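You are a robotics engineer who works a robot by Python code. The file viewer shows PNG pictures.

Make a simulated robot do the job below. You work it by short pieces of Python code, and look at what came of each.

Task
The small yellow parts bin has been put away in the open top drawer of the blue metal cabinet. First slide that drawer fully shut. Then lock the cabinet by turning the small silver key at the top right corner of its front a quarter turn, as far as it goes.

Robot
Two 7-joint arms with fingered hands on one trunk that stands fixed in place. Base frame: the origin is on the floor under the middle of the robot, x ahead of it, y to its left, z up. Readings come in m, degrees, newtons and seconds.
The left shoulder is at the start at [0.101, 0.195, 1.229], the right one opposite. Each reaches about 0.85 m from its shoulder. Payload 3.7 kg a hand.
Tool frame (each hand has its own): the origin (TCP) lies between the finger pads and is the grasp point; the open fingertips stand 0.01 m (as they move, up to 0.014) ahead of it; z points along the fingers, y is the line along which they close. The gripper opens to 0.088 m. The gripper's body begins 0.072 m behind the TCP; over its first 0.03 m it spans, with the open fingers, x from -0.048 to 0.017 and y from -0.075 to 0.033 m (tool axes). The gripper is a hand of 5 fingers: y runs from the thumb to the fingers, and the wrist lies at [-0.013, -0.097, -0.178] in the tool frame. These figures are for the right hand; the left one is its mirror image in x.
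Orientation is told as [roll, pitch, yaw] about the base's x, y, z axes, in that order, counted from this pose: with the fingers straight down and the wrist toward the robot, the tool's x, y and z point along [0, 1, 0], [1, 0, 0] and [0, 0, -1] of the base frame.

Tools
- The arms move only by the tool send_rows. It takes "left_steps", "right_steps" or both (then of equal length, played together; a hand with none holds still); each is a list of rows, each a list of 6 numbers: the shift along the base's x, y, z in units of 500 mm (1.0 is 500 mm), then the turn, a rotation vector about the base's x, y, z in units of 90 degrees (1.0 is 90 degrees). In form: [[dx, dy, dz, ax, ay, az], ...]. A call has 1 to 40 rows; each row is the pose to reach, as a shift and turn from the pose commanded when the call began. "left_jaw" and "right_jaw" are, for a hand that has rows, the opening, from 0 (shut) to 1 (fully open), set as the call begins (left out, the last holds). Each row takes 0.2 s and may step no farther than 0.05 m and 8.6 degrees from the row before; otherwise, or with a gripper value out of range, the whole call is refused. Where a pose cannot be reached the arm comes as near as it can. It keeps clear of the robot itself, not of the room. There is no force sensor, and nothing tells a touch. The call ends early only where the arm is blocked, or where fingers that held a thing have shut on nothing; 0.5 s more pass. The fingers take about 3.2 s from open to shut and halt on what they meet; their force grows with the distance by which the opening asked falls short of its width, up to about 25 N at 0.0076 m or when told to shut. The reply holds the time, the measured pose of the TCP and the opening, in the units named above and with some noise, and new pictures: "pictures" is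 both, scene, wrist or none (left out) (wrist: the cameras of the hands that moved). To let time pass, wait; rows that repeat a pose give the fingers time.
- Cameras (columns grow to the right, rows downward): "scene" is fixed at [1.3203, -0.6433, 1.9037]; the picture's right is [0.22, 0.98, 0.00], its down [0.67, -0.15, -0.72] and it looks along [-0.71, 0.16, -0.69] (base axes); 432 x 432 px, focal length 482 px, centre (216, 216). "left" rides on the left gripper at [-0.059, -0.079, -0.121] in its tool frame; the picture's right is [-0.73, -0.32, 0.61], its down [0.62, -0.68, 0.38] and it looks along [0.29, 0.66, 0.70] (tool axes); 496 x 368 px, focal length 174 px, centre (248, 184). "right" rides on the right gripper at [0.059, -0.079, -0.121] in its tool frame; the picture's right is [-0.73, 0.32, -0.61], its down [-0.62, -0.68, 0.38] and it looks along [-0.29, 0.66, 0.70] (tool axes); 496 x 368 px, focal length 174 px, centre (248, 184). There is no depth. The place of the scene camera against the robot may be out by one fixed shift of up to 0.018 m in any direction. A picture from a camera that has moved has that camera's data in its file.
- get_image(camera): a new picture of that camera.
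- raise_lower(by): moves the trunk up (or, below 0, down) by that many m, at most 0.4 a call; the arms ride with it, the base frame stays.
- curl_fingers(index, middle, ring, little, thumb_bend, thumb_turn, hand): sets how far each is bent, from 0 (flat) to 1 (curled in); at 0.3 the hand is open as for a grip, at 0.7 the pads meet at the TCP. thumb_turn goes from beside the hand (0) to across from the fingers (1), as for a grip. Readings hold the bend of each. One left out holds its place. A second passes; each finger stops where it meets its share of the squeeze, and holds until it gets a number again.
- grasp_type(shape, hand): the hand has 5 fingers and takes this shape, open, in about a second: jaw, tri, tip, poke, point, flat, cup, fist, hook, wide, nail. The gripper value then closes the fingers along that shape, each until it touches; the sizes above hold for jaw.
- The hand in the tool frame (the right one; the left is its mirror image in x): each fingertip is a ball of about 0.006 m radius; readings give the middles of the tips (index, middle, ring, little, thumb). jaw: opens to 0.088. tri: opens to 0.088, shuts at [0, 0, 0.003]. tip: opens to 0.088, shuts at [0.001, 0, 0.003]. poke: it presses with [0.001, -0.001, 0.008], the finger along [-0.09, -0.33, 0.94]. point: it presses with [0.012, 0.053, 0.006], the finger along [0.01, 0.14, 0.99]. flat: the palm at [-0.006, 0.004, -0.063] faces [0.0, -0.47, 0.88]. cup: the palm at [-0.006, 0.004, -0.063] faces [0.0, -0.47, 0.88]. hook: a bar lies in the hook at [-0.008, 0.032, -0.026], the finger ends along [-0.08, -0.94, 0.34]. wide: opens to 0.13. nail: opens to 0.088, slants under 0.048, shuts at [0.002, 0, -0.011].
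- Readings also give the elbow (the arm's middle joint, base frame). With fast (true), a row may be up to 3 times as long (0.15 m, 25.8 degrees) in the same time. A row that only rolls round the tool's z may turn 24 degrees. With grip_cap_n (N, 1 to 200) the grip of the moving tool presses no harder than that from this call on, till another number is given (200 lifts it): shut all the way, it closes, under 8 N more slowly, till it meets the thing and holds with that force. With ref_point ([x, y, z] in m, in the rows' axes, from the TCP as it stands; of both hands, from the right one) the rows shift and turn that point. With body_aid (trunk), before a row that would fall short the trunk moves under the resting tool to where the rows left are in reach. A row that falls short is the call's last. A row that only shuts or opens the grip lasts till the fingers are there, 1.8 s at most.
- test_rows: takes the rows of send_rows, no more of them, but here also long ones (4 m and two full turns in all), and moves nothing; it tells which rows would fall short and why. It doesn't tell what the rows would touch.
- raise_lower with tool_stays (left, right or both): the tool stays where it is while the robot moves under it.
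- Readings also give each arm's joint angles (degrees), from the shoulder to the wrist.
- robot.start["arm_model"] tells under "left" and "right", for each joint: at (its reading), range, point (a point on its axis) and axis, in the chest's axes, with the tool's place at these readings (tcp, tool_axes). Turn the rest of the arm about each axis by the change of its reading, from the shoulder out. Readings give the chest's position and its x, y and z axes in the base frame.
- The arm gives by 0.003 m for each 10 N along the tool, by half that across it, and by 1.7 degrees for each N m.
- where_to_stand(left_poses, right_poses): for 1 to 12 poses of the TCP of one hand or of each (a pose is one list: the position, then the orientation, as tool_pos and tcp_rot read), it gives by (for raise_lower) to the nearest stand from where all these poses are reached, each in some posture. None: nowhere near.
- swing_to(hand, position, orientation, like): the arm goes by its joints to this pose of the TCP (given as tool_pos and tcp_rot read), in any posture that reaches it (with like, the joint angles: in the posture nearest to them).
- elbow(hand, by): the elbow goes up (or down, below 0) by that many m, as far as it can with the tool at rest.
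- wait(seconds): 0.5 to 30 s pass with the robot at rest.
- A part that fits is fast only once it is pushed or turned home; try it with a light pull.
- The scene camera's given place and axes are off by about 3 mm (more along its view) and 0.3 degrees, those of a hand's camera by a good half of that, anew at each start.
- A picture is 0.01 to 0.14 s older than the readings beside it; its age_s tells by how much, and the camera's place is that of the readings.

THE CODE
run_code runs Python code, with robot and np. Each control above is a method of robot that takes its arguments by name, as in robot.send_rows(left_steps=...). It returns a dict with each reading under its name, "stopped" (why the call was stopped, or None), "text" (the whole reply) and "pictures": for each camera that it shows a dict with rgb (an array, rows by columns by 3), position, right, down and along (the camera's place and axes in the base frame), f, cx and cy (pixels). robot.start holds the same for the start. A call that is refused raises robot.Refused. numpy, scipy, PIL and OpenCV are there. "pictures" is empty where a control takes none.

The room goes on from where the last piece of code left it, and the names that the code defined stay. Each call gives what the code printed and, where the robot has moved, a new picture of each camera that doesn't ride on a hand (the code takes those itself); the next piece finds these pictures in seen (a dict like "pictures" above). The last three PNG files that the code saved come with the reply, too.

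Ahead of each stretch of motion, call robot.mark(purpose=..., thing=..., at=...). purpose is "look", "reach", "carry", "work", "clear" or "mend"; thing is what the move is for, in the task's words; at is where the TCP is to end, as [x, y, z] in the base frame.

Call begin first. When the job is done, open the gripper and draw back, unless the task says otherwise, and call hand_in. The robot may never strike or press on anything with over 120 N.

Request:
begin()

```text
The code runs in /workdir/runs/start0.
clock: 0.0
left_tool_pos: [0.4863, -0.0358, 1.2368]
left_tcp_rot: [0.0, -0.1, 0.0]
left_width: 0.0876
left_shape: jaw
left_bend: [0.3, 0.3, 0.3, 0.3, 0.3, 0.97]
left_fingertips: [[-0.0051, 0.049, 0.0019], [0.0087, 0.0502, 0.0038], [0.0227, 0.0497, 0.0], [0.0359, 0.0475, -0.0163], [0.0001, -0.0499, 0.0011]]
left_joint angles: [116.1, 18.2, -72.4, 112.2, 75.3, -106.9, 88.8]
left_elbow: [0.4115, 0.269, 1.3311]
right_tool_pos: [0.4127, -0.4447, 1.149]
right_tcp_rot: [0.1, -0.1, 0.0]
right_width: 0.0876
right_shape: jaw
right_bend: [0.3, 0.3, 0.3, 0.3, 0.3, 0.97]
right_fingertips: [[0.0049, 0.0492, 0.0014], [-0.0087, 0.0501, 0.0036], [-0.0227, 0.0498, 0.0002], [-0.0364, 0.0479, -0.0163], [0.0005, -0.0503, -0.0001]]
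right_joint angles: [22.4, 146.7, -39.9, 124.0, -23.5, 17.4, 152.8]
right_elbow: [0.0679, -0.3949, 1.497]
trunk travel left (down, up): [-0.248, 0.167]
chest position: [0.0811, -0.0003, 1.2329]
chest axes: [[0.9853, -0.0004, -0.1709], [0.0004, 1.0, 0.0], [0.1709, -0.0001, 0.9853]]
at 0 s; pictures: scene
```

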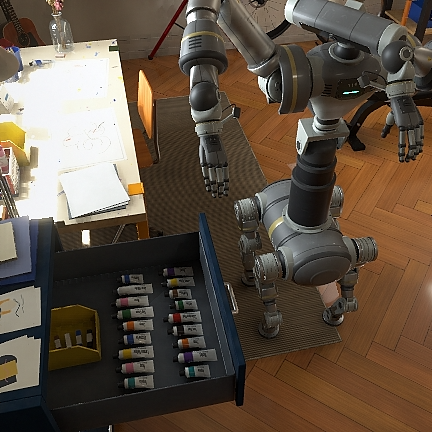

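```python
from PIL import Image
import json
print(robot.start.keys())
print(robot.start['arm_model'])
P={}
for c in ['scene','left','right']:
    r=robot.get_image(camera=c)
    p=r['pictures'][c]; P[c]=p
    print(c,{k:v for k,v in p.items() if k!='rgb'})
    im=Image.fromarray(p['rgb']); im=im.resize((im.width*(3 if c=='scene' else 2),im.height*(3 if c=='scene' else 2)),Image.LANCZOS); im.save(f'{c}0.png')
print(r['text'])
```

```text
dict_keys(['stopped', 'text', 'clock', 'left_tool_pos', 'left_tcp_rot', 'left_width', 'left_shape', 'left_bend', 'left_fingertips', 'left_joint angles', 'left_elbow', 'right_tool_pos', 'right_tcp_rot', 'right_width', 'right_shape', 'right_bend', 'right_fingertips', 'right_joint angles', 'right_elbow', 'trunk travel left (down, up)', 'chest position', 'chest axes', 'pictures', 'arm_model'])
{'left': {'at': [116.14, 18.22, -72.45, 112.23, 75.27, -106.9, 88.8], 'range': [[-66.0, 170.0], [-23.0, 147.0], [-147.0, 147.0], [2.0, 144.0], [-164.0, 164.0], [-115.0, 115.0], [-172.0, 172.0]], 'point': [[0.02, 0.125, 0.0], [0.02, 0.195, 0.0], [0.1051, 0.2262, 0.0418], [0.3078, 0.2719, 0.1513], [0.3136, 0.1763, 0.1885], [0.2723, -0.0236, 0.2332], [0.3124, -0.0236, 0.1956]], 'axis': [[0.0, -1.0, 0.0], [-0.4406, 0.0, 0.8977], [-0.8527, -0.3127, -0.4185], [0.5047, -0.2864, -0.8144], [0.1978, 0.9566, -0.2139], [-0.6844, -0.0215, -0.7288], [-0.729, -0.0001, 0.6845]], 'slides': [False, False, False, False, False, False, False], 'tcp': [0.398, -0.0362, 0.0745], 'tool_axes': [[-0.0004, 1.0, -0.0003], [0.9854, 0.0005, 0.1702], [0.1702, -0.0002, -0.9854]]}, 'right': {'at': [22.44, 146.68, -39.85, 124.04, -23.45, 17.41, 152.77], 'range': [[-66.0, 170.0], [-23.0, 147.0], [-147.0, 147.0], [2.0, 144.0], [-164.0, 164.0], [-115.0, 115.0], [-172.0, 172.0]], 'point': [[0.02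, -0.125, 0.0], [0.02, -0.195, 0.0], [-0.0119, -0.2499, 0.0771], [-0.0608, -0.3939, 0.256], [0.0317, -0.4299, 0.2296], [0.2151, -0.4584, 0.1337], [0.2552, -0.4583, 0.096]], 'axis': [[0.0, -1.0, 0.0], [-0.9243, 0.0, -0.3818], [-0.319, -0.5494, 0.7723], [0.4313, 0.6415, 0.6344], [0.8779, -0.1362, -0.4591], [0.3128, 0.8889, 0.3346], [0.7291, 0.001, -0.6844]], 'slides': [False, False, False, False, False, False, False], 'tcp': [0.3409, -0.4456, -0.025], 'tool_axes': [[-0.0004, 1.0, 0.001], [0.9854, 0.0002, 0.1705], [0.1705, 0.0011, -0.9854]]}}
scene {'position': array([ 1.3203, -0.6433,  1.9037]), 'right': array([0.2159, 0.9764, 0.    ]), 'down': array([ 0.6738, -0.149 , -0.7237]), 'along': array([-0.7067,  0.1563, -0.6901]), 'f': 482.1, 'cx': 216.0, 'cy': 216.0, 'age_s': 0.05}
left {'position': array([ 0.4073, -0.0958,  1.3575]), 'right': array([-0.3225, -0.7253, -0.6082]), 'down': array([-0.6812,  0.624 , -0.3829]), 'along': array([ 0.6573,  0.2909, -0.6953]), 'f': 173.5, 'cx': 248.0, 'cy': 184.0, 'age_s': 0.02}
right {'position': array([ 0.3349, -0.3858,  1.2717]), 'right': array([ 0.3233, -0.7266,  0.6062]), 'down': array([-0.6819, -0.6231, -0.3832]), 'along': array([ 0.6561, -0.2895, -0.6969]), 'f': 173.5, 'cx': 248.0, 'cy': 184.0, 'age_s': 0.019}
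taken
at 0 s; pictures: scene0.png, left0.png, right0.png
```

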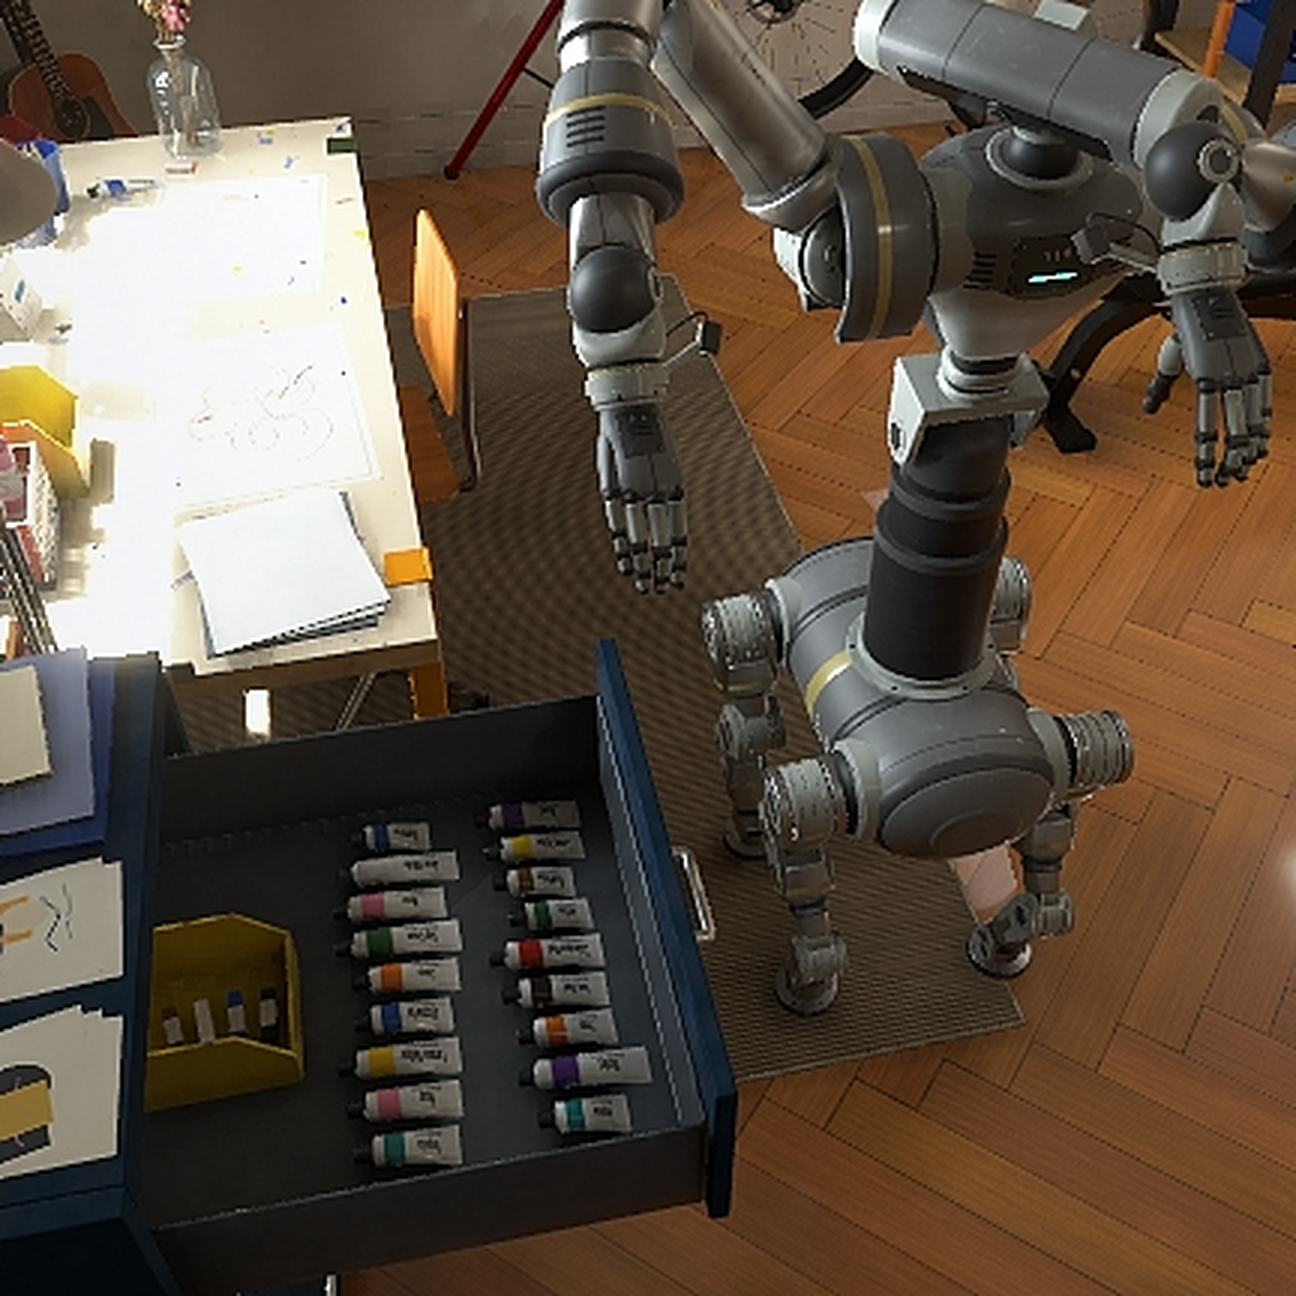

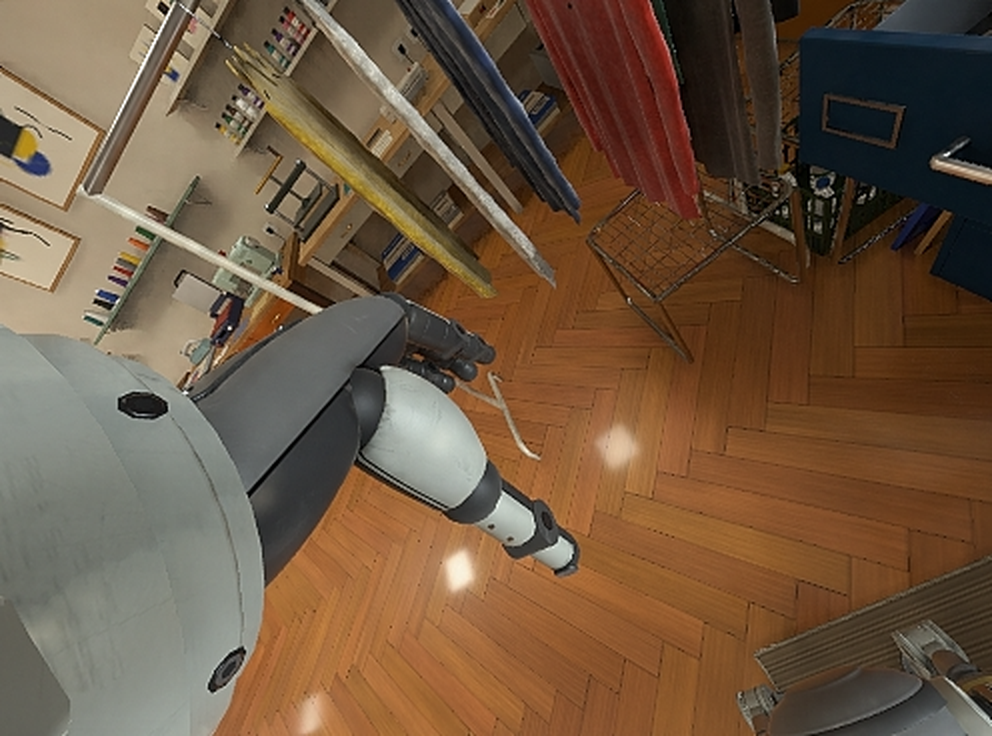

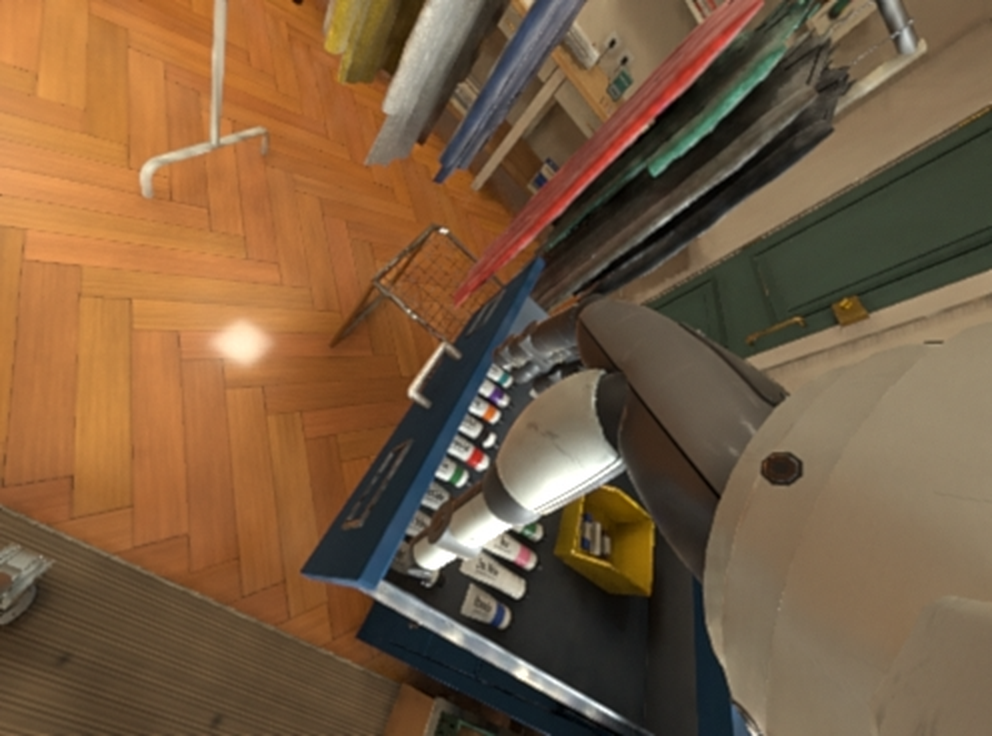

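```python
import cv2
from PIL import ImageDraw
from scipy.spatial.transform import Rotation as Rot
np.set_printoptions(precision=4,suppress=True)
def ray(p,u,v):
    d=np.array(p['along'])+np.array(p['right'])*(u-p['cx'])/p['f']+np.array(p['down'])*(v-p['cy'])/p['f']
    return np.array(p['position']),d/np.linalg.norm(d)
def proj(p,X):
    d=np.array(X)-np.array(p['position']); z=d@np.array(p['along'])
    return np.array([p['cx']+p['f']*(d@np.array(p['right']))/z,p['cy']+p['f']*(d@np.array(p['down']))/z])
def tri(obs):
    A=np.zeros((3,3));b=np.zeros(3)
    for p,u,v in obs:
        o,d=ray(p,u,v);M=np.eye(3)-np.outer(d,d);A+=M;b+=M@o
    X=np.linalg.solve(A,b)
    return X,[np.round(proj(p,X)-[u,v],1) for p,u,v in obs]
def onplane(p,u,v,X0,n):
    o,d=ray(p,u,v);n=np.array(n,float);return o+d*((np.array(X0)-o)@n)/(d@n)
def crop(p,u0,v0,u1,v1,s,name,gamma=1.0,grid=10,pts=None):
    a=p['rgb'][v0:v1,u0:u1].astype(float)/255
    a=(a**gamma*255).astype(np.uint8)
    im=Image.fromarray(a).resize(((u1-u0)*s,(v1-v0)*s),Image.BICUBIC)
    d=ImageDraw.Draw(im)
    if grid:
        for u in range((u0//grid+1)*grid,u1,grid):
            d.line([((u-u0)*s,0),((u-u0)*s,8)],fill=(255,255,0));d.text(((u-u0)*s+2,8),str(u),fill=(255,255,0))
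        for v in range((v0//grid+1)*grid,v1,grid):
            d.line([(0,(v-v0)*s),(8,(v-v0)*s)],fill=(255,255,0));d.text((10,(v-v0)*s-4),str(v),fill=(255,255,0))
    if pts is not None:
        for X in pts:
            u,v=proj(p,X);x=(u-u0)*s;y=(v-v0)*s
            d.ellipse([x-3,y-3,x+3,y+3],outline=(255,0,0))
    im.save(name)
S,L,R=P['scene'],P['left'],P['right']
print('near top outer',tri([(S,612/3,638/3),(R,358/2,583/2)]))
print('near top inner',tri([(S,598/3,640/3),(R,377/2,590/2)]))
print('far top outer',tri([(S,737/3,1095/3),(R,539/2,258/2),(L,803/2,30/2)]))
print('far bot outer',tri([(S,727/3,1215/3),(L,800/2,163/2)]))
print('handle near',tri([(S,688/3,852/3),(R,412/2,392/2)]))
print('handle far',tri([(S,712/3,935/3),(R,445/2,345/2),(L,936/2,163/2)]))
crop(S,0,190,130,432,5,'a.png',0.55)
crop(S,170,200,270,432,5,'b.png',0.6)
crop(R,130,110,400,368,4,'c.png',0.6)
```

```text
near top outer (array([ 0.3623, -0.4716,  0.9921]), [array([-2.2, -0.8]), array([-2.7, -3.9])])
near top inner (array([ 0.3638, -0.4852,  0.9943]), [array([-2.3, -0.9]), array([-2.8, -4.1])])
far top outer (array([ 0.8356, -0.4832,  1.0006]), [array([-4.5, -1.5]), array([ 0.2, -1.2]), array([-3.7,  3.9])])
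far bot outer (array([ 0.8335, -0.4786,  0.8119]), [array([-2.4, -1.2]), array([-2.6,  1.1])])
handle near (array([ 0.5579, -0.4453,  0.9087]), [array([-2.3, -0.1]), array([-1.6, -1.9])])
handle far (array([ 0.6445, -0.4489,  0.912 ]), [array([-3.6, -1.3]), array([-1., -1.]), array([-4.6,  1.5])])
at 0 s; pictures: a.png, b.png, c.png
```

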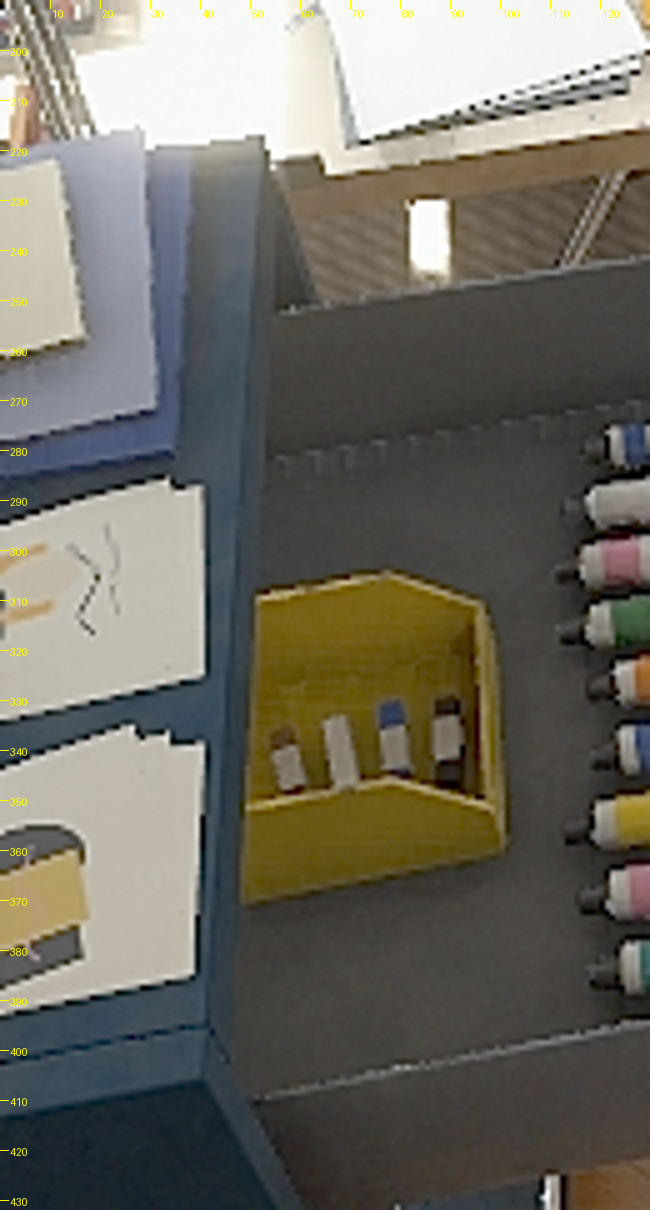

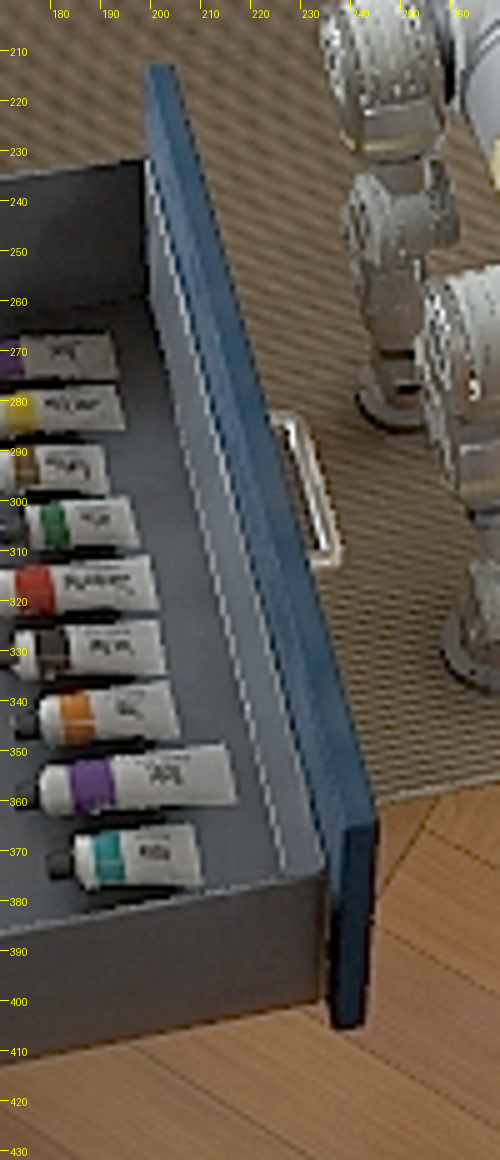

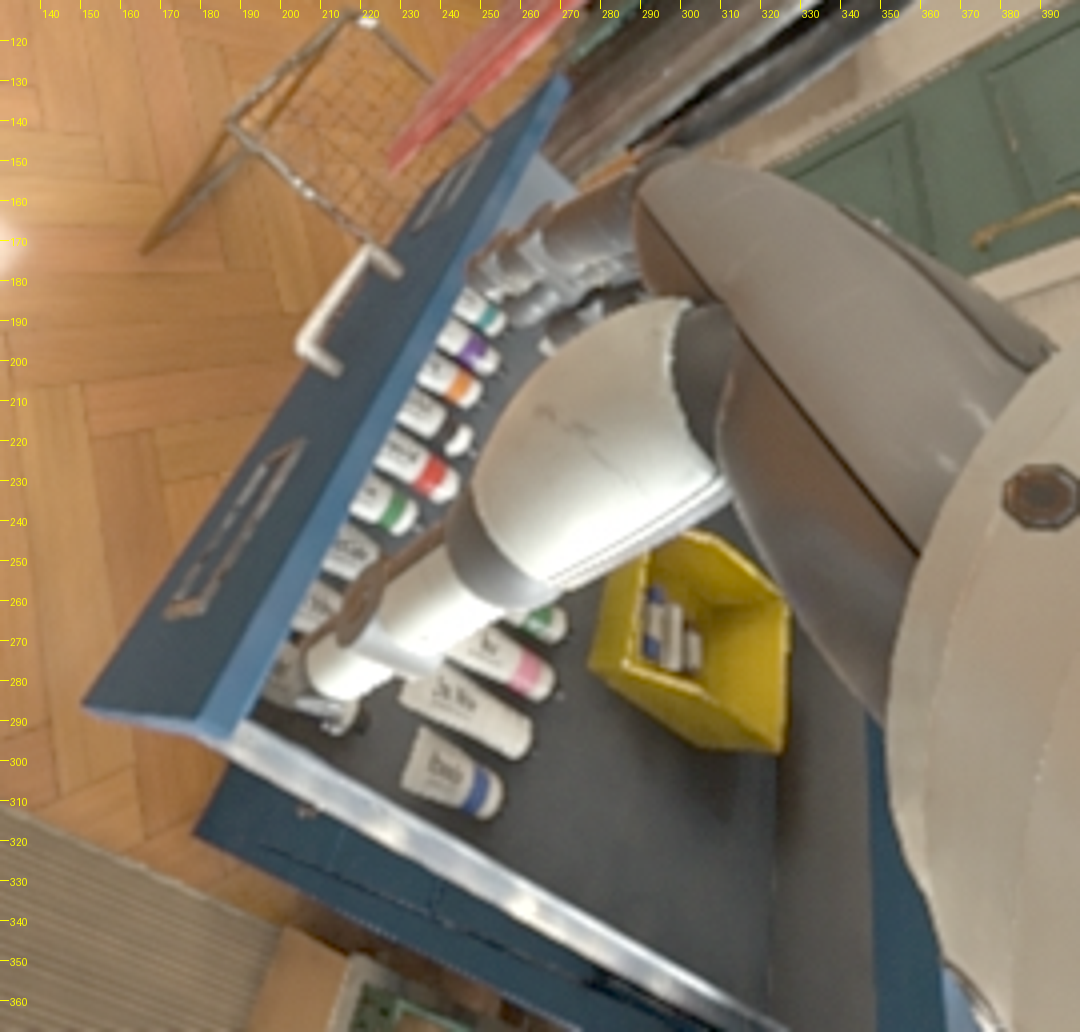

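```python
def avgimg(c,n=6):
    ps=[robot.get_image(camera=c)['pictures'][c] for _ in range(n)]
    p=dict(ps[0]);p['rgb']=np.mean([q['rgb'].astype(float) for q in ps],0).round().astype(np.uint8)
    for k in ['position','right','down','along']: p[k]=np.mean([q[k] for q in ps],0)
    return p
S=avgimg('scene');R=avgimg('right');L=avgimg('left')
S0,R0,L0=S,R,L
B=np.array([[0,1,0],[1,0,0],[0,0,-1]],float).T
def toolR(rpy): return Rot.from_euler('xyz',rpy,degrees=True).as_matrix()@B
st=robot.start
tips=[np.array(st[h+'_tool_pos'])+toolR(st[h+'_tcp_rot'])@np.array(t) for h in ['left','right'] for t in st[h+'_fingertips']]
crop(S,35,205,95,265,15,'a.png',0.7,grid=5)
crop(S,185,100,432,210,5,'b.png',0.7,pts=tips)
crop(R,330,310,410,368,12,'c.png',0.7,grid=5)
```

```text
at 0 s; pictures: a.png, b.png, c.png
```

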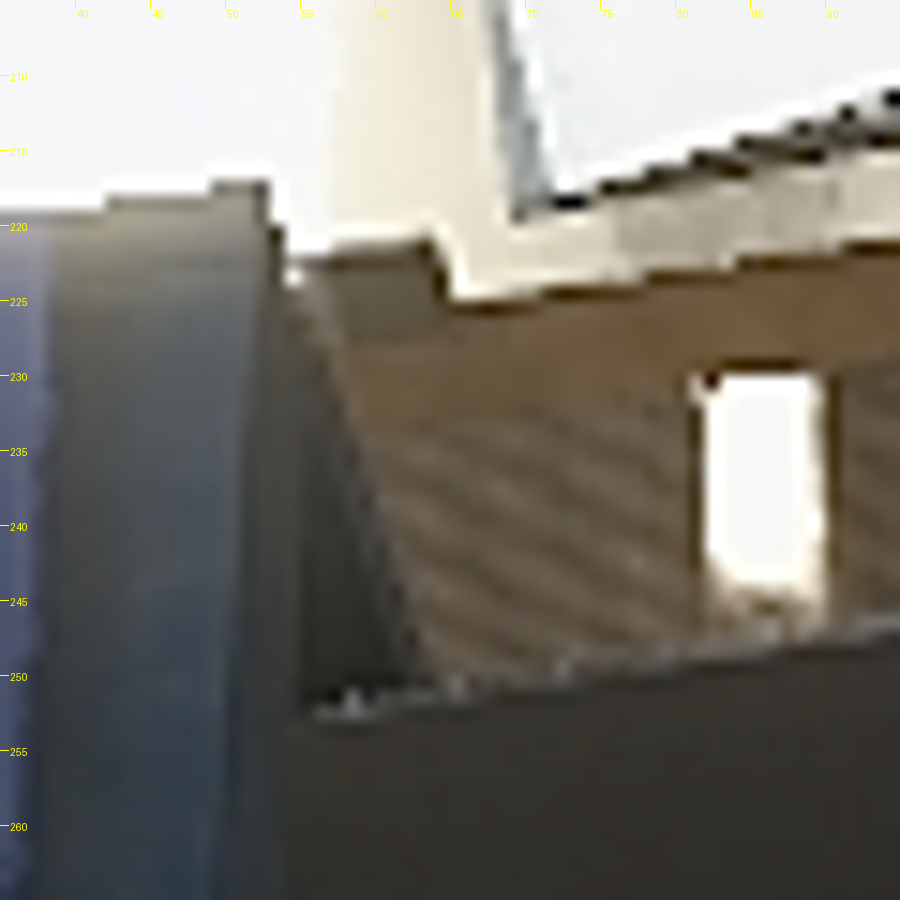

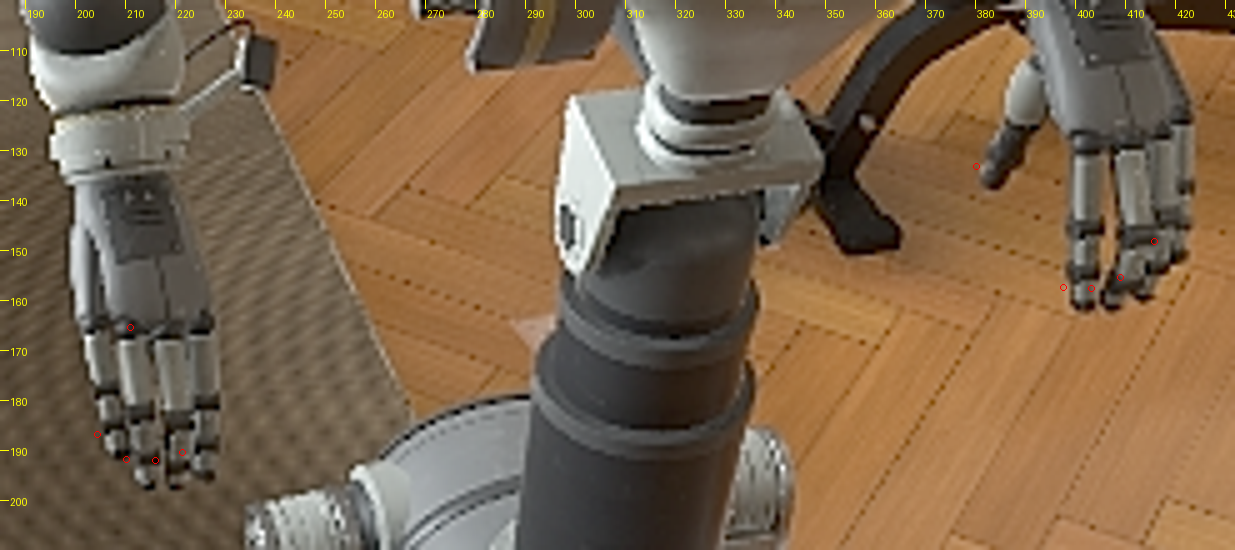

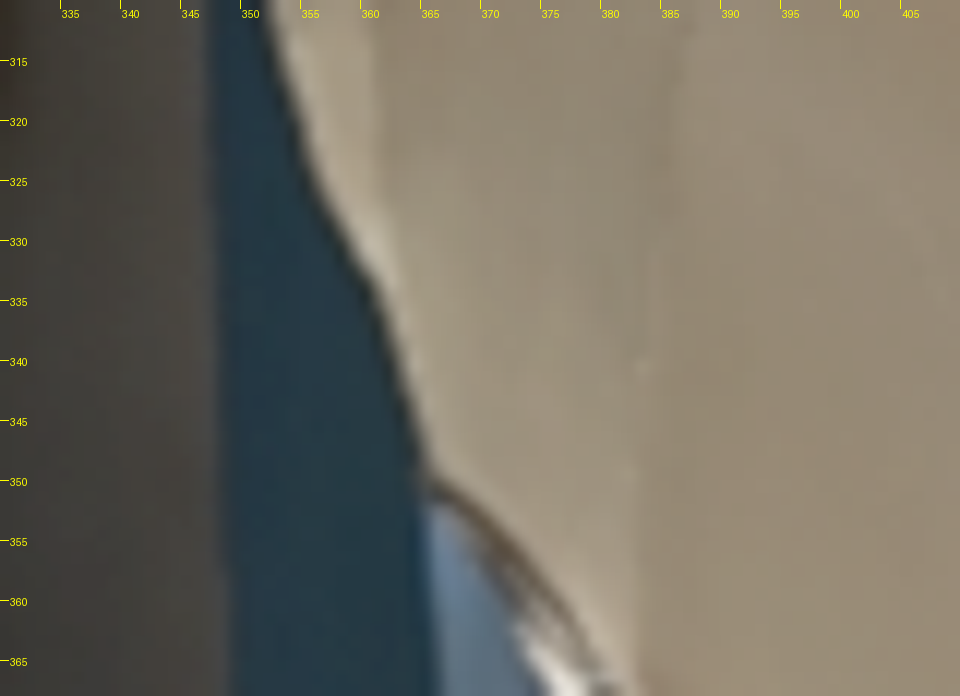

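```python
from scipy.optimize import least_squares
def adj(p,dp,dr):
    q=dict(p);M=Rot.from_rotvec(dr).as_matrix()
    q['position']=np.array(p['position'])+dp
    for k in ['right','down','along']:q[k]=M@np.array(p[k])
    return q
tipobs=[(0,401.3,159.5),(1,407,159.5),(2,413,157.5),(4,383.5,135.3),(5,225.5,193.3),(6,220,195),(7,214.3,195.3),(8,208.5,189.5)]
def model(x):
    Sx=adj(S0,x[0:3],x[3:6]);Rx=adj(R0,x[6:9],x[9:12]);Lx=adj(L0,x[12:15],x[15:18])
    o=x[18:21];yaw,W,H,T,ext,top,ov=x[21:28]
    ex=np.array([np.cos(yaw),np.sin(yaw),0]);ey=np.array([-np.sin(yaw),np.cos(yaw),0]);ez=np.array([0,0,1.])
    F=lambda a,b,c:o+a*ex+b*ey+c*ez
    return Sx,Rx,Lx,F,(W,H,T,ext,top,ov)
def res(x):
    Sx,Rx,Lx,F,(W,H,T,ext,top,ov)=model(x)
    r=[]
    for i,u,v in tipobs:r+=list((proj(Sx,tips[i])-[u,v])/1.0)
    for p,X,uv in [(Sx,F(0,0,0),(204.5,213)),(Sx,F(0,-T,0),(199,213.6)),(Sx,F(W,0,0),(245.5,364.3)),(Sx,F(W,-T,0),(239,365.3)),(Sx,F(W,0,-H),(242.7,405)),(Sx,F(W,-T,-H),(236.3,405.8)),
      (Rx,F(0,0,0),(179,291)),(Rx,F(0,-T,0),(187.5,295)),(Rx,F(0,0,-H),(150.5,286.3)),(Rx,F(W,0,0),(269.5,128)),(Rx,F(W,-T,0),(272.5,132)),
      (Lx,F(W,0,0),(401.5,15)),(Lx,F(W,0,-H),(400,81.5)),
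      (Sx,F(-ov,-ext,top),(52.7,217)),(Sx,F(W+ov,-ext,top),(40.7,405.7))]:
        r+=list((proj(p,X)-uv)/0.7)
    r+=list(x[0:3]/0.011)+list(x[3:6]/0.005)+list(x[6:9]/0.002)+list(x[9:12]/0.003)+list(x[12:15]/0.002)+list(x[15:18]/0.003)+[(ov-0.003)/0.005]
    return np.array(r)
x0=np.r_[np.zeros(18),0.36,-0.47,0.99,0,0.47,0.19,0.015,0.35,0.05,0.003]
sol=least_squares(res,x0);x=sol.x
print(x[:18]);print(x[18:],np.degrees(x[21]));print(np.round(sol.fun,1))
Sx,Rx,Lx,F,(W,H,T,ext,top,ov)=model(x)
sadj=(x[0:3].copy(),x[3:6].copy())
print('cab corners',F(-ov,-ext,top),F(W+ov,-ext,top))
print('handle near',tri([(Sx,229,283.3),(Rx,205.5,196.5)]))
print('handle far',tri([(Sx,237,312),(Rx,222,172),(Lx,936/2,163/2)]))
for xx in [0.37,0.38,0.39,0.40,0.41]:
    print(xx,[onplane(Sx,u,v,[xx,0,0],[1,0,0]) for u,v in [(56,222),(63.7,220.8),(65.5,227),(58,228.3)]])
crop(L,380,0,496,160,6,'a.png',0.6)
```

```text
[-0.0046 -0.0067  0.007  -0.0052  0.0012 -0.0023  0.0014 -0.0007  0.
  0.0008  0.0011 -0.0005  0.0003  0.001  -0.0021  0.0008  0.0021  0.0013]
[ 0.3613 -0.4751  1.001  -0.0192  0.4686  0.1894  0.0137  0.3999  0.0359
  0.0239] -1.0975678198135386
[ 0.1  0.2 -0.1  0.4 -0.2  0.1  0.2  0.2  0.   0.1  0.1  0.2  0.1 -0.4
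  0.   0.5 -0.5 -1.1  0.4 -1.  -0.2 -0.5 -0.1 -0.1 -0.4  0.6  0.6  1.1
  0.6 -0.7  0.5  0.3 -1.3  0.1 -0.   0.9 -0.  -0.3 -0.6  1.9  1.  -1.8
 -0.5  0.7  0.2 -0.8 -0.4 -0.6  0.6 -1.   0.2 -0.5  0.7 -0.3  0.   0.3
  0.4 -0.2  0.2  0.5 -1.1  0.3  0.7  0.4  4.2]
cab corners [ 0.3297 -0.8745  1.037 ] [ 0.8461 -0.8844  1.037 ]
handle near (array([ 0.5513, -0.45  ,  0.9151]), [array([-0.1, -0. ]), array([-0.1, -0.1])])
handle far (array([ 0.6413, -0.4508,  0.9129]), [array([ 0.2, -0.1]), array([-0.5,  0.6]), array([-0.6, -0.9])])
0.37 [array([ 0.37  , -0.8602,  1.0557]), array([ 0.37  , -0.8411,  1.0558]), array([ 0.37  , -0.8414,  1.0336]), array([ 0.37  , -0.8604,  1.0331])]
0.38 [array([ 0.38  , -0.858 ,  1.0648]), array([ 0.38  , -0.8391,  1.0649]), array([ 0.38  , -0.8394,  1.0428]), array([ 0.38  , -0.8582,  1.0423])]
0.39 [array([ 0.39  , -0.8558,  1.0738]), array([ 0.39  , -0.837 ,  1.0739]), array([ 0.39  , -0.8374,  1.0521]), array([ 0.39  , -0.8559,  1.0516])]
0.4 [array([ 0.4   , -0.8536,  1.0828]), array([ 0.4   , -0.835 ,  1.0829]), array([ 0.4   , -0.8353,  1.0614]), array([ 0.4   , -0.8537,  1.0609])]
0.41 [array([ 0.41  , -0.8513,  1.0919]), array([ 0.41 , -0.833,  1.092]), array([ 0.41  , -0.8333,  1.0707]), array([ 0.41  , -0.8515,  1.0702])]
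at 0 s; pictures: a.png
```

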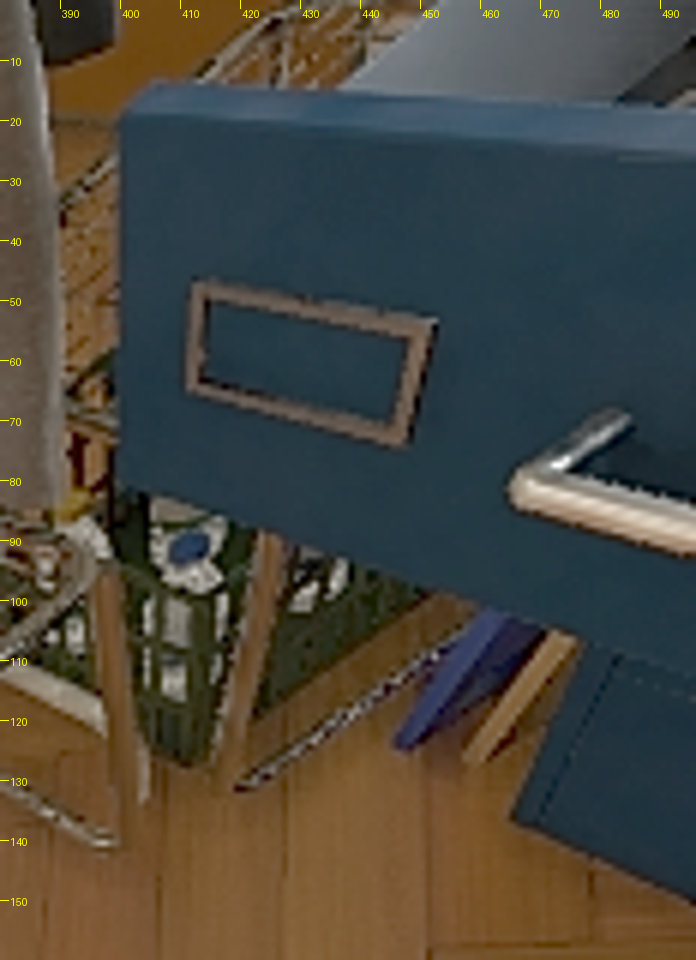

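```python
def linedist(p,A,Bp,uv):
    a=proj(p,A);b=proj(p,Bp);t=(b-a)/np.linalg.norm(b-a);w=np.array(uv)-a
    return w[0]*t[1]-w[1]*t[0]
def res(x):
    Sx,Rx,Lx,F,(W,H,T,ext,top,ov)=model(x)
    r=[]
    for i,u,v in tipobs:r+=list((proj(Sx,tips[i])-[u,v])/1.0)
    zb=x[28]-x[20]
    for p,X,uv in [(Sx,F(0,0,0),(204.5,213)),(Sx,F(0,-T,0),(199,213.6)),(Sx,F(W,0,0),(245.5,364.3)),(Sx,F(W,-T,0),(239,365.3)),(Sx,F(W,0,-H),(242.7,405)),(Sx,F(W,-T,-H),(236.3,405.8)),
      (Rx,F(0,0,0),(179,291)),(Rx,F(0,-T,0),(187.5,295)),(Rx,F(0,0,-H),(150.5,286.3)),(Rx,F(W,0,0),(269.5,128)),(Rx,F(W,-T,0),(272.5,132)),
      (Lx,F(W,0,0),(400.3,18.7)),(Lx,F(W,-T,0),(405.5,14)),(Lx,F(W,0,-H),(399.5,80.5)),
      (Sx,F(-ov,-ext,top),(52.7,217)),(Sx,F(W+ov,-ext,top),(40.7,405.7)),
      (Lx,F(W+ov,-ext,zb),(464.7,136.3)),(Rx,F(-ov,-ext,zb),(178,318))]:
        r+=list((proj(p,X)-uv)/0.7)
    r+=[linedist(Rx,F(0,-ext,top),F(W,-ext,top),uv)/0.7 for uv in [(365.3,354),(366,367)]]
    r+=list(x[0:3]/0.011)+list(x[3:6]/0.005)+list(x[6:9]/0.002)+list(x[9:12]/0.003)+list(x[12:15]/0.002)+list(x[15:18]/0.003)+[x[28]/0.02]
    return np.array(r)
sol=least_squares(res,np.r_[x[:28],0.0]);x=sol.x
print(x[:18]);print(x[18:],np.degrees(x[21]));print(np.round(sol.fun,1))
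Sx,Rx,Lx,F,(W,H,T,ext,top,ov)=model(x)
sadj=(x[0:3].copy(),x[3:6].copy())
print('cab corners',F(-ov,-ext,top),F(W+ov,-ext,top))
print('handle near',tri([(Sx,229,283.3),(Rx,205.5,196.5)]))
print('handle far',tri([(Sx,237,312),(Rx,222,172),(Lx,467.5,81.5)]))
ey=F(0,1,0)-F(0,0,0);ex=F(1,0,0)-F(0,0,0)
print('rail low edge',onplane(Rx,348.5,350,F(0,-ext,0),ey))
for xx in [0.33,0.34,0.35,0.36]:
    print(xx,[onplane(Sx,u,v,[xx,0,0],[1,0,0]) for u,v in [(56,222),(63.7,220.8),(65.5,227),(58,228.3)]])
print('bin top',tri([(Sx,77.5,304.3),(Rx,299.5,282.5)]),tri([(Sx,78.5,346),(Rx,305,244)]))
```

```text
[-0.0019 -0.006   0.0041 -0.0044  0.0041 -0.0008  0.001  -0.0003 -0.0007
  0.0007  0.003  -0.0004 -0.0002  0.0004 -0.0005  0.0003  0.0012  0.0001]
[ 0.3604 -0.4751  0.9987 -0.0175  0.4697  0.1835  0.0138  0.3997  0.038
  0.025   0.003 ] -0.9999483300160239
[ 0.1  0.2 -0.1  0.4 -0.2  0.1  0.2  0.2 -0.  -0.   0.   0.   0.  -0.5
 -0.   0.3 -0.6 -0.5  0.3 -0.4 -0.1  0.1 -0.1  0.4 -0.2 -0.2  0.7  0.3
  0.4 -0.7  0.3  0.3 -0.3  0.  -0.3  0.7 -0.2 -0.5 -0.6  0.5  0.3 -0.2
  0.4 -0.1 -0.3 -0.   0.1 -0.3  0.1  0.1 -0.4  0.7 -0.3  0.2 -0.2 -0.5
  0.4 -0.9  0.8 -0.2  0.5 -0.1 -0.4  0.2  1.  -0.1 -0.1  0.2 -0.3  0.1
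  0.4  0.   0.1]
cab corners [ 0.3284 -0.8743  1.0367] [ 0.8481 -0.8834  1.0367]
handle near (array([ 0.5503, -0.4495,  0.9139]), [array([-0.1, -0. ]), array([-0.1, -0.1])])
handle far (array([ 0.641 , -0.451 ,  0.9131]), [array([-0.1, -0.3]), array([0. , 0.3]), array([-0.9,  0.1])])
rail low edge [ 0.4065 -0.8757  1.0034]
0.33 [array([ 0.33  , -0.8692,  1.0188]), array([ 0.33  , -0.8493,  1.019 ]), array([ 0.33  , -0.8496,  0.9958]), array([ 0.33  , -0.8694,  0.9953])]
0.34 [array([ 0.34  , -0.867 ,  1.0278]), array([ 0.34  , -0.8473,  1.028 ]), array([ 0.34  , -0.8475,  1.005 ]), array([ 0.34  , -0.8671,  1.0045])]
0.35 [array([ 0.35  , -0.8648,  1.0368]), array([ 0.35  , -0.8452,  1.037 ]), array([ 0.35  , -0.8455,  1.0143]), array([ 0.35  , -0.8649,  1.0137])]
0.36 [array([ 0.36  , -0.8626,  1.0458]), array([ 0.36  , -0.8432,  1.0459]), array([ 0.36  , -0.8435,  1.0235]), array([ 0.36  , -0.8627,  1.023 ])]
bin top (array([ 0.5205, -0.8358,  0.8926]), [array([2.1, 1.5]), array([1.7, 1.9])]) (array([ 0.6461, -0.8344,  0.8961]), [array([2.2, 1.3]), array([1.4, 1.3])])
at 0 s; pictures: none, as the robot has not moved
```

```python
AM=st['arm_model']['right']
q0=np.array(AM['at']);RG=np.array(AM['range']);PT=np.array(AM['point']);AX=np.array(AM['axis']);AX/=np.linalg.norm(AX,axis=1)[:,None]
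TA=Rot.from_matrix(np.array(AM['tool_axes']).T).as_matrix()
CH=(np.array(st['chest position']),np.array(st['chest axes']).T)
def fk(q,ch=None):
    ch=ch or CH
    Rm=np.eye(3);t=np.zeros(3);pts=[]
    for i in range(7):
        pts.append(Rm@PT[i]+t)
        Ri=cv2.Rodrigues(AX[i]*np.radians(q[i]-q0[i]))[0]
        t=t+Rm@(PT[i]-Ri@PT[i]);Rm=Rm@Ri
    return ch[0]+ch[1]@(Rm@np.array(AM['tcp'])+t),ch[1]@Rm@TA,[ch[0]+ch[1]@p for p in pts]
def rv(M):return Rot.from_matrix(M).as_rotvec()
def ik(p,Rm,qs,ch=None,w=1e-4):
    def f(q):
        a,b,_=fk(q,ch);return np.r_[(a-p),0.2*rv(b@Rm.T),w*(q-qs)]
    s=least_squares(f,np.clip(qs,RG[:,0]+2.1,RG[:,1]-2.1),bounds=(RG[:,0]+2,RG[:,1]-2))
    return s.x,np.linalg.norm(s.fun[:6])
def rpy(Rm):return Rot.from_matrix(Rm@B.T).as_euler('xyz',degrees=True)
def frame(z,y):
    z=np.array(z,float);z/=np.linalg.norm(z);y=np.array(y,float);y-=z*(y@z);y/=np.linalg.norm(y);return np.c_[np.cross(y,z),y,z]
def Rk(a): return Rot.from_rotvec(-ey*np.radians(a)).as_matrix()@frame(-ey,ex)   # a: clockwise seen from the front; 0 = fingers on +x side
print(fk(q0)[0],fk(q0)[2][3])
K=np.array([0.345,-0.855,1.018])
rng=np.random.default_rng(0)
for a in range(-180,180,45):
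    out=[]
    for k in range(8):
        q,e=ik(K,Rk(a),q0 if k==0 else rng.uniform(RG[:,0],RG[:,1]),w=2e-5)
        if e<0.003:out.append(q)
    print(a,np.round(rpy(Rk(a))),robot.where_to_stand(right_poses=[list(K)+list(rpy(Rk(a)))])['text'])
    for q in out[:5]:print('    ',np.round(q),fk(q)[2][3])
```

```text
[ 0.4125 -0.446   1.15  ] [ 0.0648 -0.3942  1.4955]
-180 [ 90.   0. 179.] by: -0.2
     [  68.   36.   93.   29. -162.  -60. -163.] [ 0.3149 -0.4135  1.0947]
     [  60.   36.   72.   29. -133.  -64. -170.] [ 0.2994 -0.4162  1.0766]
     [ 84.  43. 144.  29. -51.  64.  34.] [ 0.3184 -0.434   1.144 ]
     [ 75.  37. 112.  29.  -9.  60.  24.] [ 0.3219 -0.4177  1.1144]
     [65. 36. 86. 29. 28. 61. 14.] [ 0.3101 -0.4138  1.0879]
-135 [ 90.  45. 179.] by: -0.2
     [-64. 129. -21.  52. -79.  50.  72.] [ 0.3002 -0.4618  1.2582]
     [  65.   78.  -76.   52.   31.  -82. -123.] [ 0.1845 -0.5149  1.1796]
     [  51.   77.  -55.   52.   24.  -84. -126.] [ 0.1797 -0.5134  1.1646]
     [  99.   35.  126.   52.  162.  -33. -129.] [ 0.3581 -0.4073  1.2085]
     [  56.   77.  -62.   52.   27.  -83. -125.] [ 0.1813 -0.5142  1.1706]
solution.py:74: UserWarning: Gimbal lock detected. Setting third angle to zero since it is not possible to uniquely determine all angles.
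-90 [-89.  90.   0.] by: -0.1
     [-51. 134. -43.  70. -98.  12. 135.] [ 0.2996 -0.45    1.3144]
     [ 76.  26.  90.  70. 119.  40.  -7.] [ 0.3619 -0.3689  1.1143]
     [  53.   30.   69.   70.  -42.  -57. -168.] [ 0.2958 -0.386   1.0366]
     [-21.  79.  24.  70.  30. -65. -96.] [ 0.0988 -0.5245  1.1723]
     [ 113.   93. -124.   70. -141.   60.   93.] [ 0.1091 -0.529   1.2143]
-45 [-90.  45.  -1.] by: -0.1
     [ 129.  109. -130.   79. -162.   36.  129.] [ 0.0347 -0.5176  1.171 ]
     [135.  51. 132.  79. -15. -33.  80.] [ 0.2679 -0.469   1.3232]
     [-35.  66.  46.  79.  18. -39. -64.] [ 0.0326 -0.5073  1.1314]
     [ 93.  31. 110.  79. -16. -46. 141.] [ 0.3672 -0.3926  1.1883]
     [ 83.  29. 103.  79. -14. -48. 154.] [ 0.3647 -0.3809  1.1431]
0 [-90.   0.  -1.] by: -0.1
     [ -4. 102. -53.  76. -32. -56.  84.] [ 0.129  -0.5256  1.2711]
     [-64.  74.  43.  76. -45. -39.  55.] [ 0.0358 -0.5204  1.1881]
     [   2.   38.   56.   76. -154.   13.   92.] [ 0.0817 -0.4217  0.9846]
     [ 25.  99. -73.  76. -35. -52.  77.] [ 0.1024 -0.5282  1.2574]
     [-12.  46.  48.  76. 162.  12. 154.] [ 0.0407 -0.45    1.0218]
45 [-90. -45.  -1.] by: -0.1
     [  9.  86. -54.  63. -39. -77. 112.] [ 0.1181 -0.5253  1.1804]
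     [  51.   86. -100.   63.  -35.  -79.  114.] [ 0.1298 -0.5256  1.1883]
90 [-91. -90.   0.] by: -0.2
     [ 25.  69. -47.  43. -43. -88. 140.] [ 0.1572 -0.4969  1.0974]
     [ 44.  31.  85.  43. 162. -50. 163.] [ 0.2553 -0.3918  1.0079]
     [ 49.  31.  93.  42. 149. -52. 167.] [ 0.2688 -0.3915  1.0177]
     [  74.   66. -145.   43.    9.  -93.  159.] [ 0.2243 -0.4934  1.1429]
     [ 20.  66. -36.  42. 131.  85. -42.] [ 0.1518 -0.4935  1.0877]
135 [ 90. -45. 179.] by: -0.2
     [ 44.  54. -28.  20. -51. -85. 170.] [ 0.2375 -0.4567  1.0727]
     [ 44.  55. -31.  21. -48. -86. 170.] [ 0.2356 -0.4582  1.0736]
     [  46.   43.   41.   19. -122.  -73.  170.] [ 0.2538 -0.4375  1.0576]
     [ 43.  49.   4.  19.  98.  80. -12.] [ 0.2428 -0.4481  1.0635]
     [48. 42. 53. 20. 44. 71. -9.] [ 0.2588 -0.4344  1.0578]
at 0 s; pictures: scene
```

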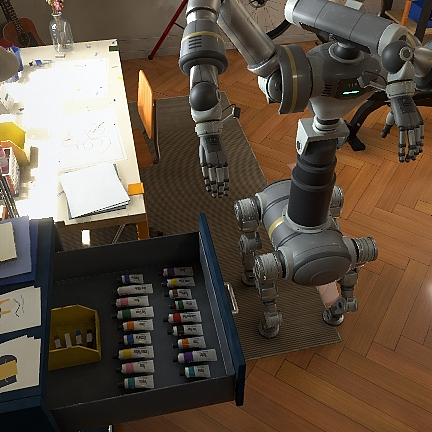

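```python
from scipy.spatial.transform import Slerp
cmd={'p':np.array(st['right_tool_pos']),'R':toolR([0,0,0])}
def rows_for(poses):
    return [list(map(float,np.r_[(p-cmd['p'])/0.5,np.degrees(rv(Rm@cmd['R'].T))/90])) for p,Rm in poses]
def show(r):
    for k in ['stopped','clock','right_tool_pos','right_tcp_rot','right_width','right_bend','right_fingertips','right_joint angles','right_elbow','chest position']:print(k,r.get(k))
def go(poses,**kw):
    global last
    r=robot.send_rows(right_steps=rows_for(poses),**kw);last=r
    cmd['p'],cmd['R']=poses[-1][0].copy(),poses[-1][1].copy()
    show(r)
    if r['stopped']:print(r['text'])
    return r
def ease(t):return t*t*(3-2*t)
def path(p1,R1,n,via=None,p0=None,R0=None,e=ease):
    p0=cmd['p'] if p0 is None else p0;R0=cmd['R'] if R0 is None else R0
    p1=np.array(p1,float);w=rv(R1@R0.T);out=[]
    for i in range(1,n+1):
        s=e(i/n)
        p=p0+(p1-p0)*s if via is None else (1-s)**2*p0+2*s*(1-s)*np.array(via)+s*s*p1
        out.append((p,Rot.from_rotvec(w*s).as_matrix()@R0))
    return out
print('label',[onplane(Rx,u,v,F(0,0,0),ey) for u,v in [(171,264),(180,263),(206,220),(200,224)]])
print('table corner',onplane(Sx,146,213,[0,0,0.75],[0,0,1]))
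Rpush=Rot.from_rotvec(ex*np.radians(8)).as_matrix()@Rk(0)
print(Rpush,rpy(Rpush))
p1=np.array([0.505,-0.435,1.135])
ps=path(p1,Rpush,16)
print(robot.test_rows(right_steps=rows_for(ps))['text'])
q=q0.copy()
for p,Rm in ps[1::2]:
    q,e=ik(p,Rm,q);print(np.round(q),round(e,4),fk(q)[2][3],fk(q)[2][5])
ch=(CH[0]-[0,0,0.18],CH[1])
for d in np.linspace(0,0.44,6):
    q,e=ik(p1-[0,0,0.18]-ey*d,Rpush,q,ch);print('push',np.round(q),round(e,4),fk(q,ch)[2][3])
q,e=ik(K,Rk(0),q,ch);qk=q.copy()
for sgn in (1,-1):
    q=qk.copy()
    for a in range(0,101,20):
        q,e=ik(K,Rk(a*sgn),q,ch);print(a*sgn,np.round(q),round(e,4),fk(q,ch)[2][3])
print(robot.where_to_stand(right_poses=[list(p1-[0,0,0.18]-ey*d)+list(rpy(Rpush)) for d in (0,0.2,0.44)]+[list(K)+list(rpy(Rk(a))) for a in (-85,0,85)])['text'])
```

```text
label [array([ 0.4048, -0.4758,  0.8663]), array([ 0.4031, -0.4758,  0.9249]), array([ 0.4993, -0.4775,  0.9223]), array([ 0.4962, -0.4774,  0.8946])]
table corner [ 0.0548 -0.6271  0.75  ]
[[ 0.0024  0.9998 -0.0173]
 [ 0.1392 -0.0175 -0.9901]
 [-0.9903 -0.     -0.1392]] [-82.       0.      -0.9999]
right hand would fall short: row 4, 5, 6, 7, 8, 9, 10, 11, 12, 13, 14, 15, 16 (row 4: joint 2, 7 at its end (1 is at the shoulder); short by 0.008 m and 7.0 degrees; another posture of the arm reaches the last pose; with body_aid the robot looks for a place from which the rows are in reach)
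right fingertips at the last pose, as now bent (base frame): [[0.554, -0.438, 1.13], [0.555, -0.441, 1.144], [0.555, -0.44, 1.158], [0.553, -0.426, 1.173], [0.455, -0.436, 1.135]]
[ 23. 145. -38. 125. -43.  17. 170.] 0.0019 [ 0.0622 -0.4012  1.4897] [ 0.3199 -0.4483  1.3266]
[ 21. 145. -36. 124. -48.  16. 170.] 0.0237 [ 0.0751 -0.4006  1.4918] [ 0.3308 -0.4459  1.3251]
[ 17. 145. -33. 122. -55.  15. 170.] 0.0551 [ 0.0911 -0.3995  1.4937] [ 0.3469 -0.4428  1.3267]
[ 14. 145. -29. 120. -63.  18. 170.] 0.0909 [ 0.1077 -0.398   1.495 ] [ 0.3676 -0.4363  1.3331]
[ 11. 145. -23. 117. -73.  23. 170.] 0.125 [ 0.125  -0.3958  1.4957] [ 0.3914 -0.4222  1.3421]
[  7. 145. -16. 115. -82.  30. 170.] 0.1523 [ 0.144  -0.3931  1.4952] [ 0.4153 -0.4005  1.3483]
[  3. 145. -10. 114. -90.  37. 170.] 0.1695 [ 0.1625 -0.3907  1.4934] [ 0.4347 -0.3778  1.3485]
[  58.   73.  -39.  131. -162.  106.  170.] 0.0689 [ 0.2016 -0.5081  1.1694] [ 0.4054 -0.2904  1.2488]
push [  58.   73.  -40.  131. -162.  106.  170.] 0.0689 [ 0.203  -0.5078  0.99  ]
push [  24.   80.   -7.  124. -162.   90.  170.] 0.0579 [ 0.1441 -0.5229  1.0001]
push [ -19.   82.   34.  114. -162.   73.  170.] 0.0484 [ 0.1081 -0.5272  1.0114]
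push [ -41.   82.   54.  100. -162.   57.  170.] 0.0392 [ 0.096  -0.5283  1.0232]
push [ -41.   85.   50.   81. -162.   41.  170.] 0.0294 [ 0.1092 -0.5288  1.0319]
push [ -64.   94.   66.   56. -157.   22.  170.] 0.0237 [ 0.1508 -0.5256  1.0512]
0 [ -26.   59.   67.   88. -162.   31.  130.] 0.0001 [ 0.0247 -0.4953  0.9236]
20 [   3.   48.   62.   87. -162.   23.  118.] 0.0005 [ 0.0915 -0.46    0.8458]
40 [  17.   41.   63.   84. -162.   11.  119.] 0.0001 [ 0.1445 -0.4328  0.8186]
60 [  28.   36.   64.   80. -159.   -1.  122.] 0.0001 [ 0.1906 -0.413   0.8125]
80 [  36.   33.   64.   75. -155.  -14.  126.] 0.0001 [ 0.2293 -0.4007  0.8195]
100 [  44.   32.   64.   70. -151.  -26.  132.] 0.0001 [ 0.2626 -0.3944  0.8355]
0 [ -26.   59.   67.   88. -162.   31.  130.] 0.0001 [ 0.0247 -0.4953  0.9236]
-20 [ -37.   65.   72.   87. -150.   42.  112.] 0.0002 [ 0.0224 -0.5082  0.9625]
-40 [ -42.   70.   76.   84. -145.   54.   96.] 0.0001 [ 0.0365 -0.5178  0.9902]
-60 [ -46.   76.   78.   80. -143.   66.   83.] 0.0001 [ 0.0591 -0.5248  1.0134]
-80 [ -49.   81.   77.   75. -145.   77.   70.] 0.0001 [ 0.086  -0.5287  1.0329]
-100 [ -52.   87.   75.   70. -147.   85.   58.] 0.0001 [ 0.1142 -0.5291  1.0483]
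by: -0.1
at 0 s; pictures: scene
```

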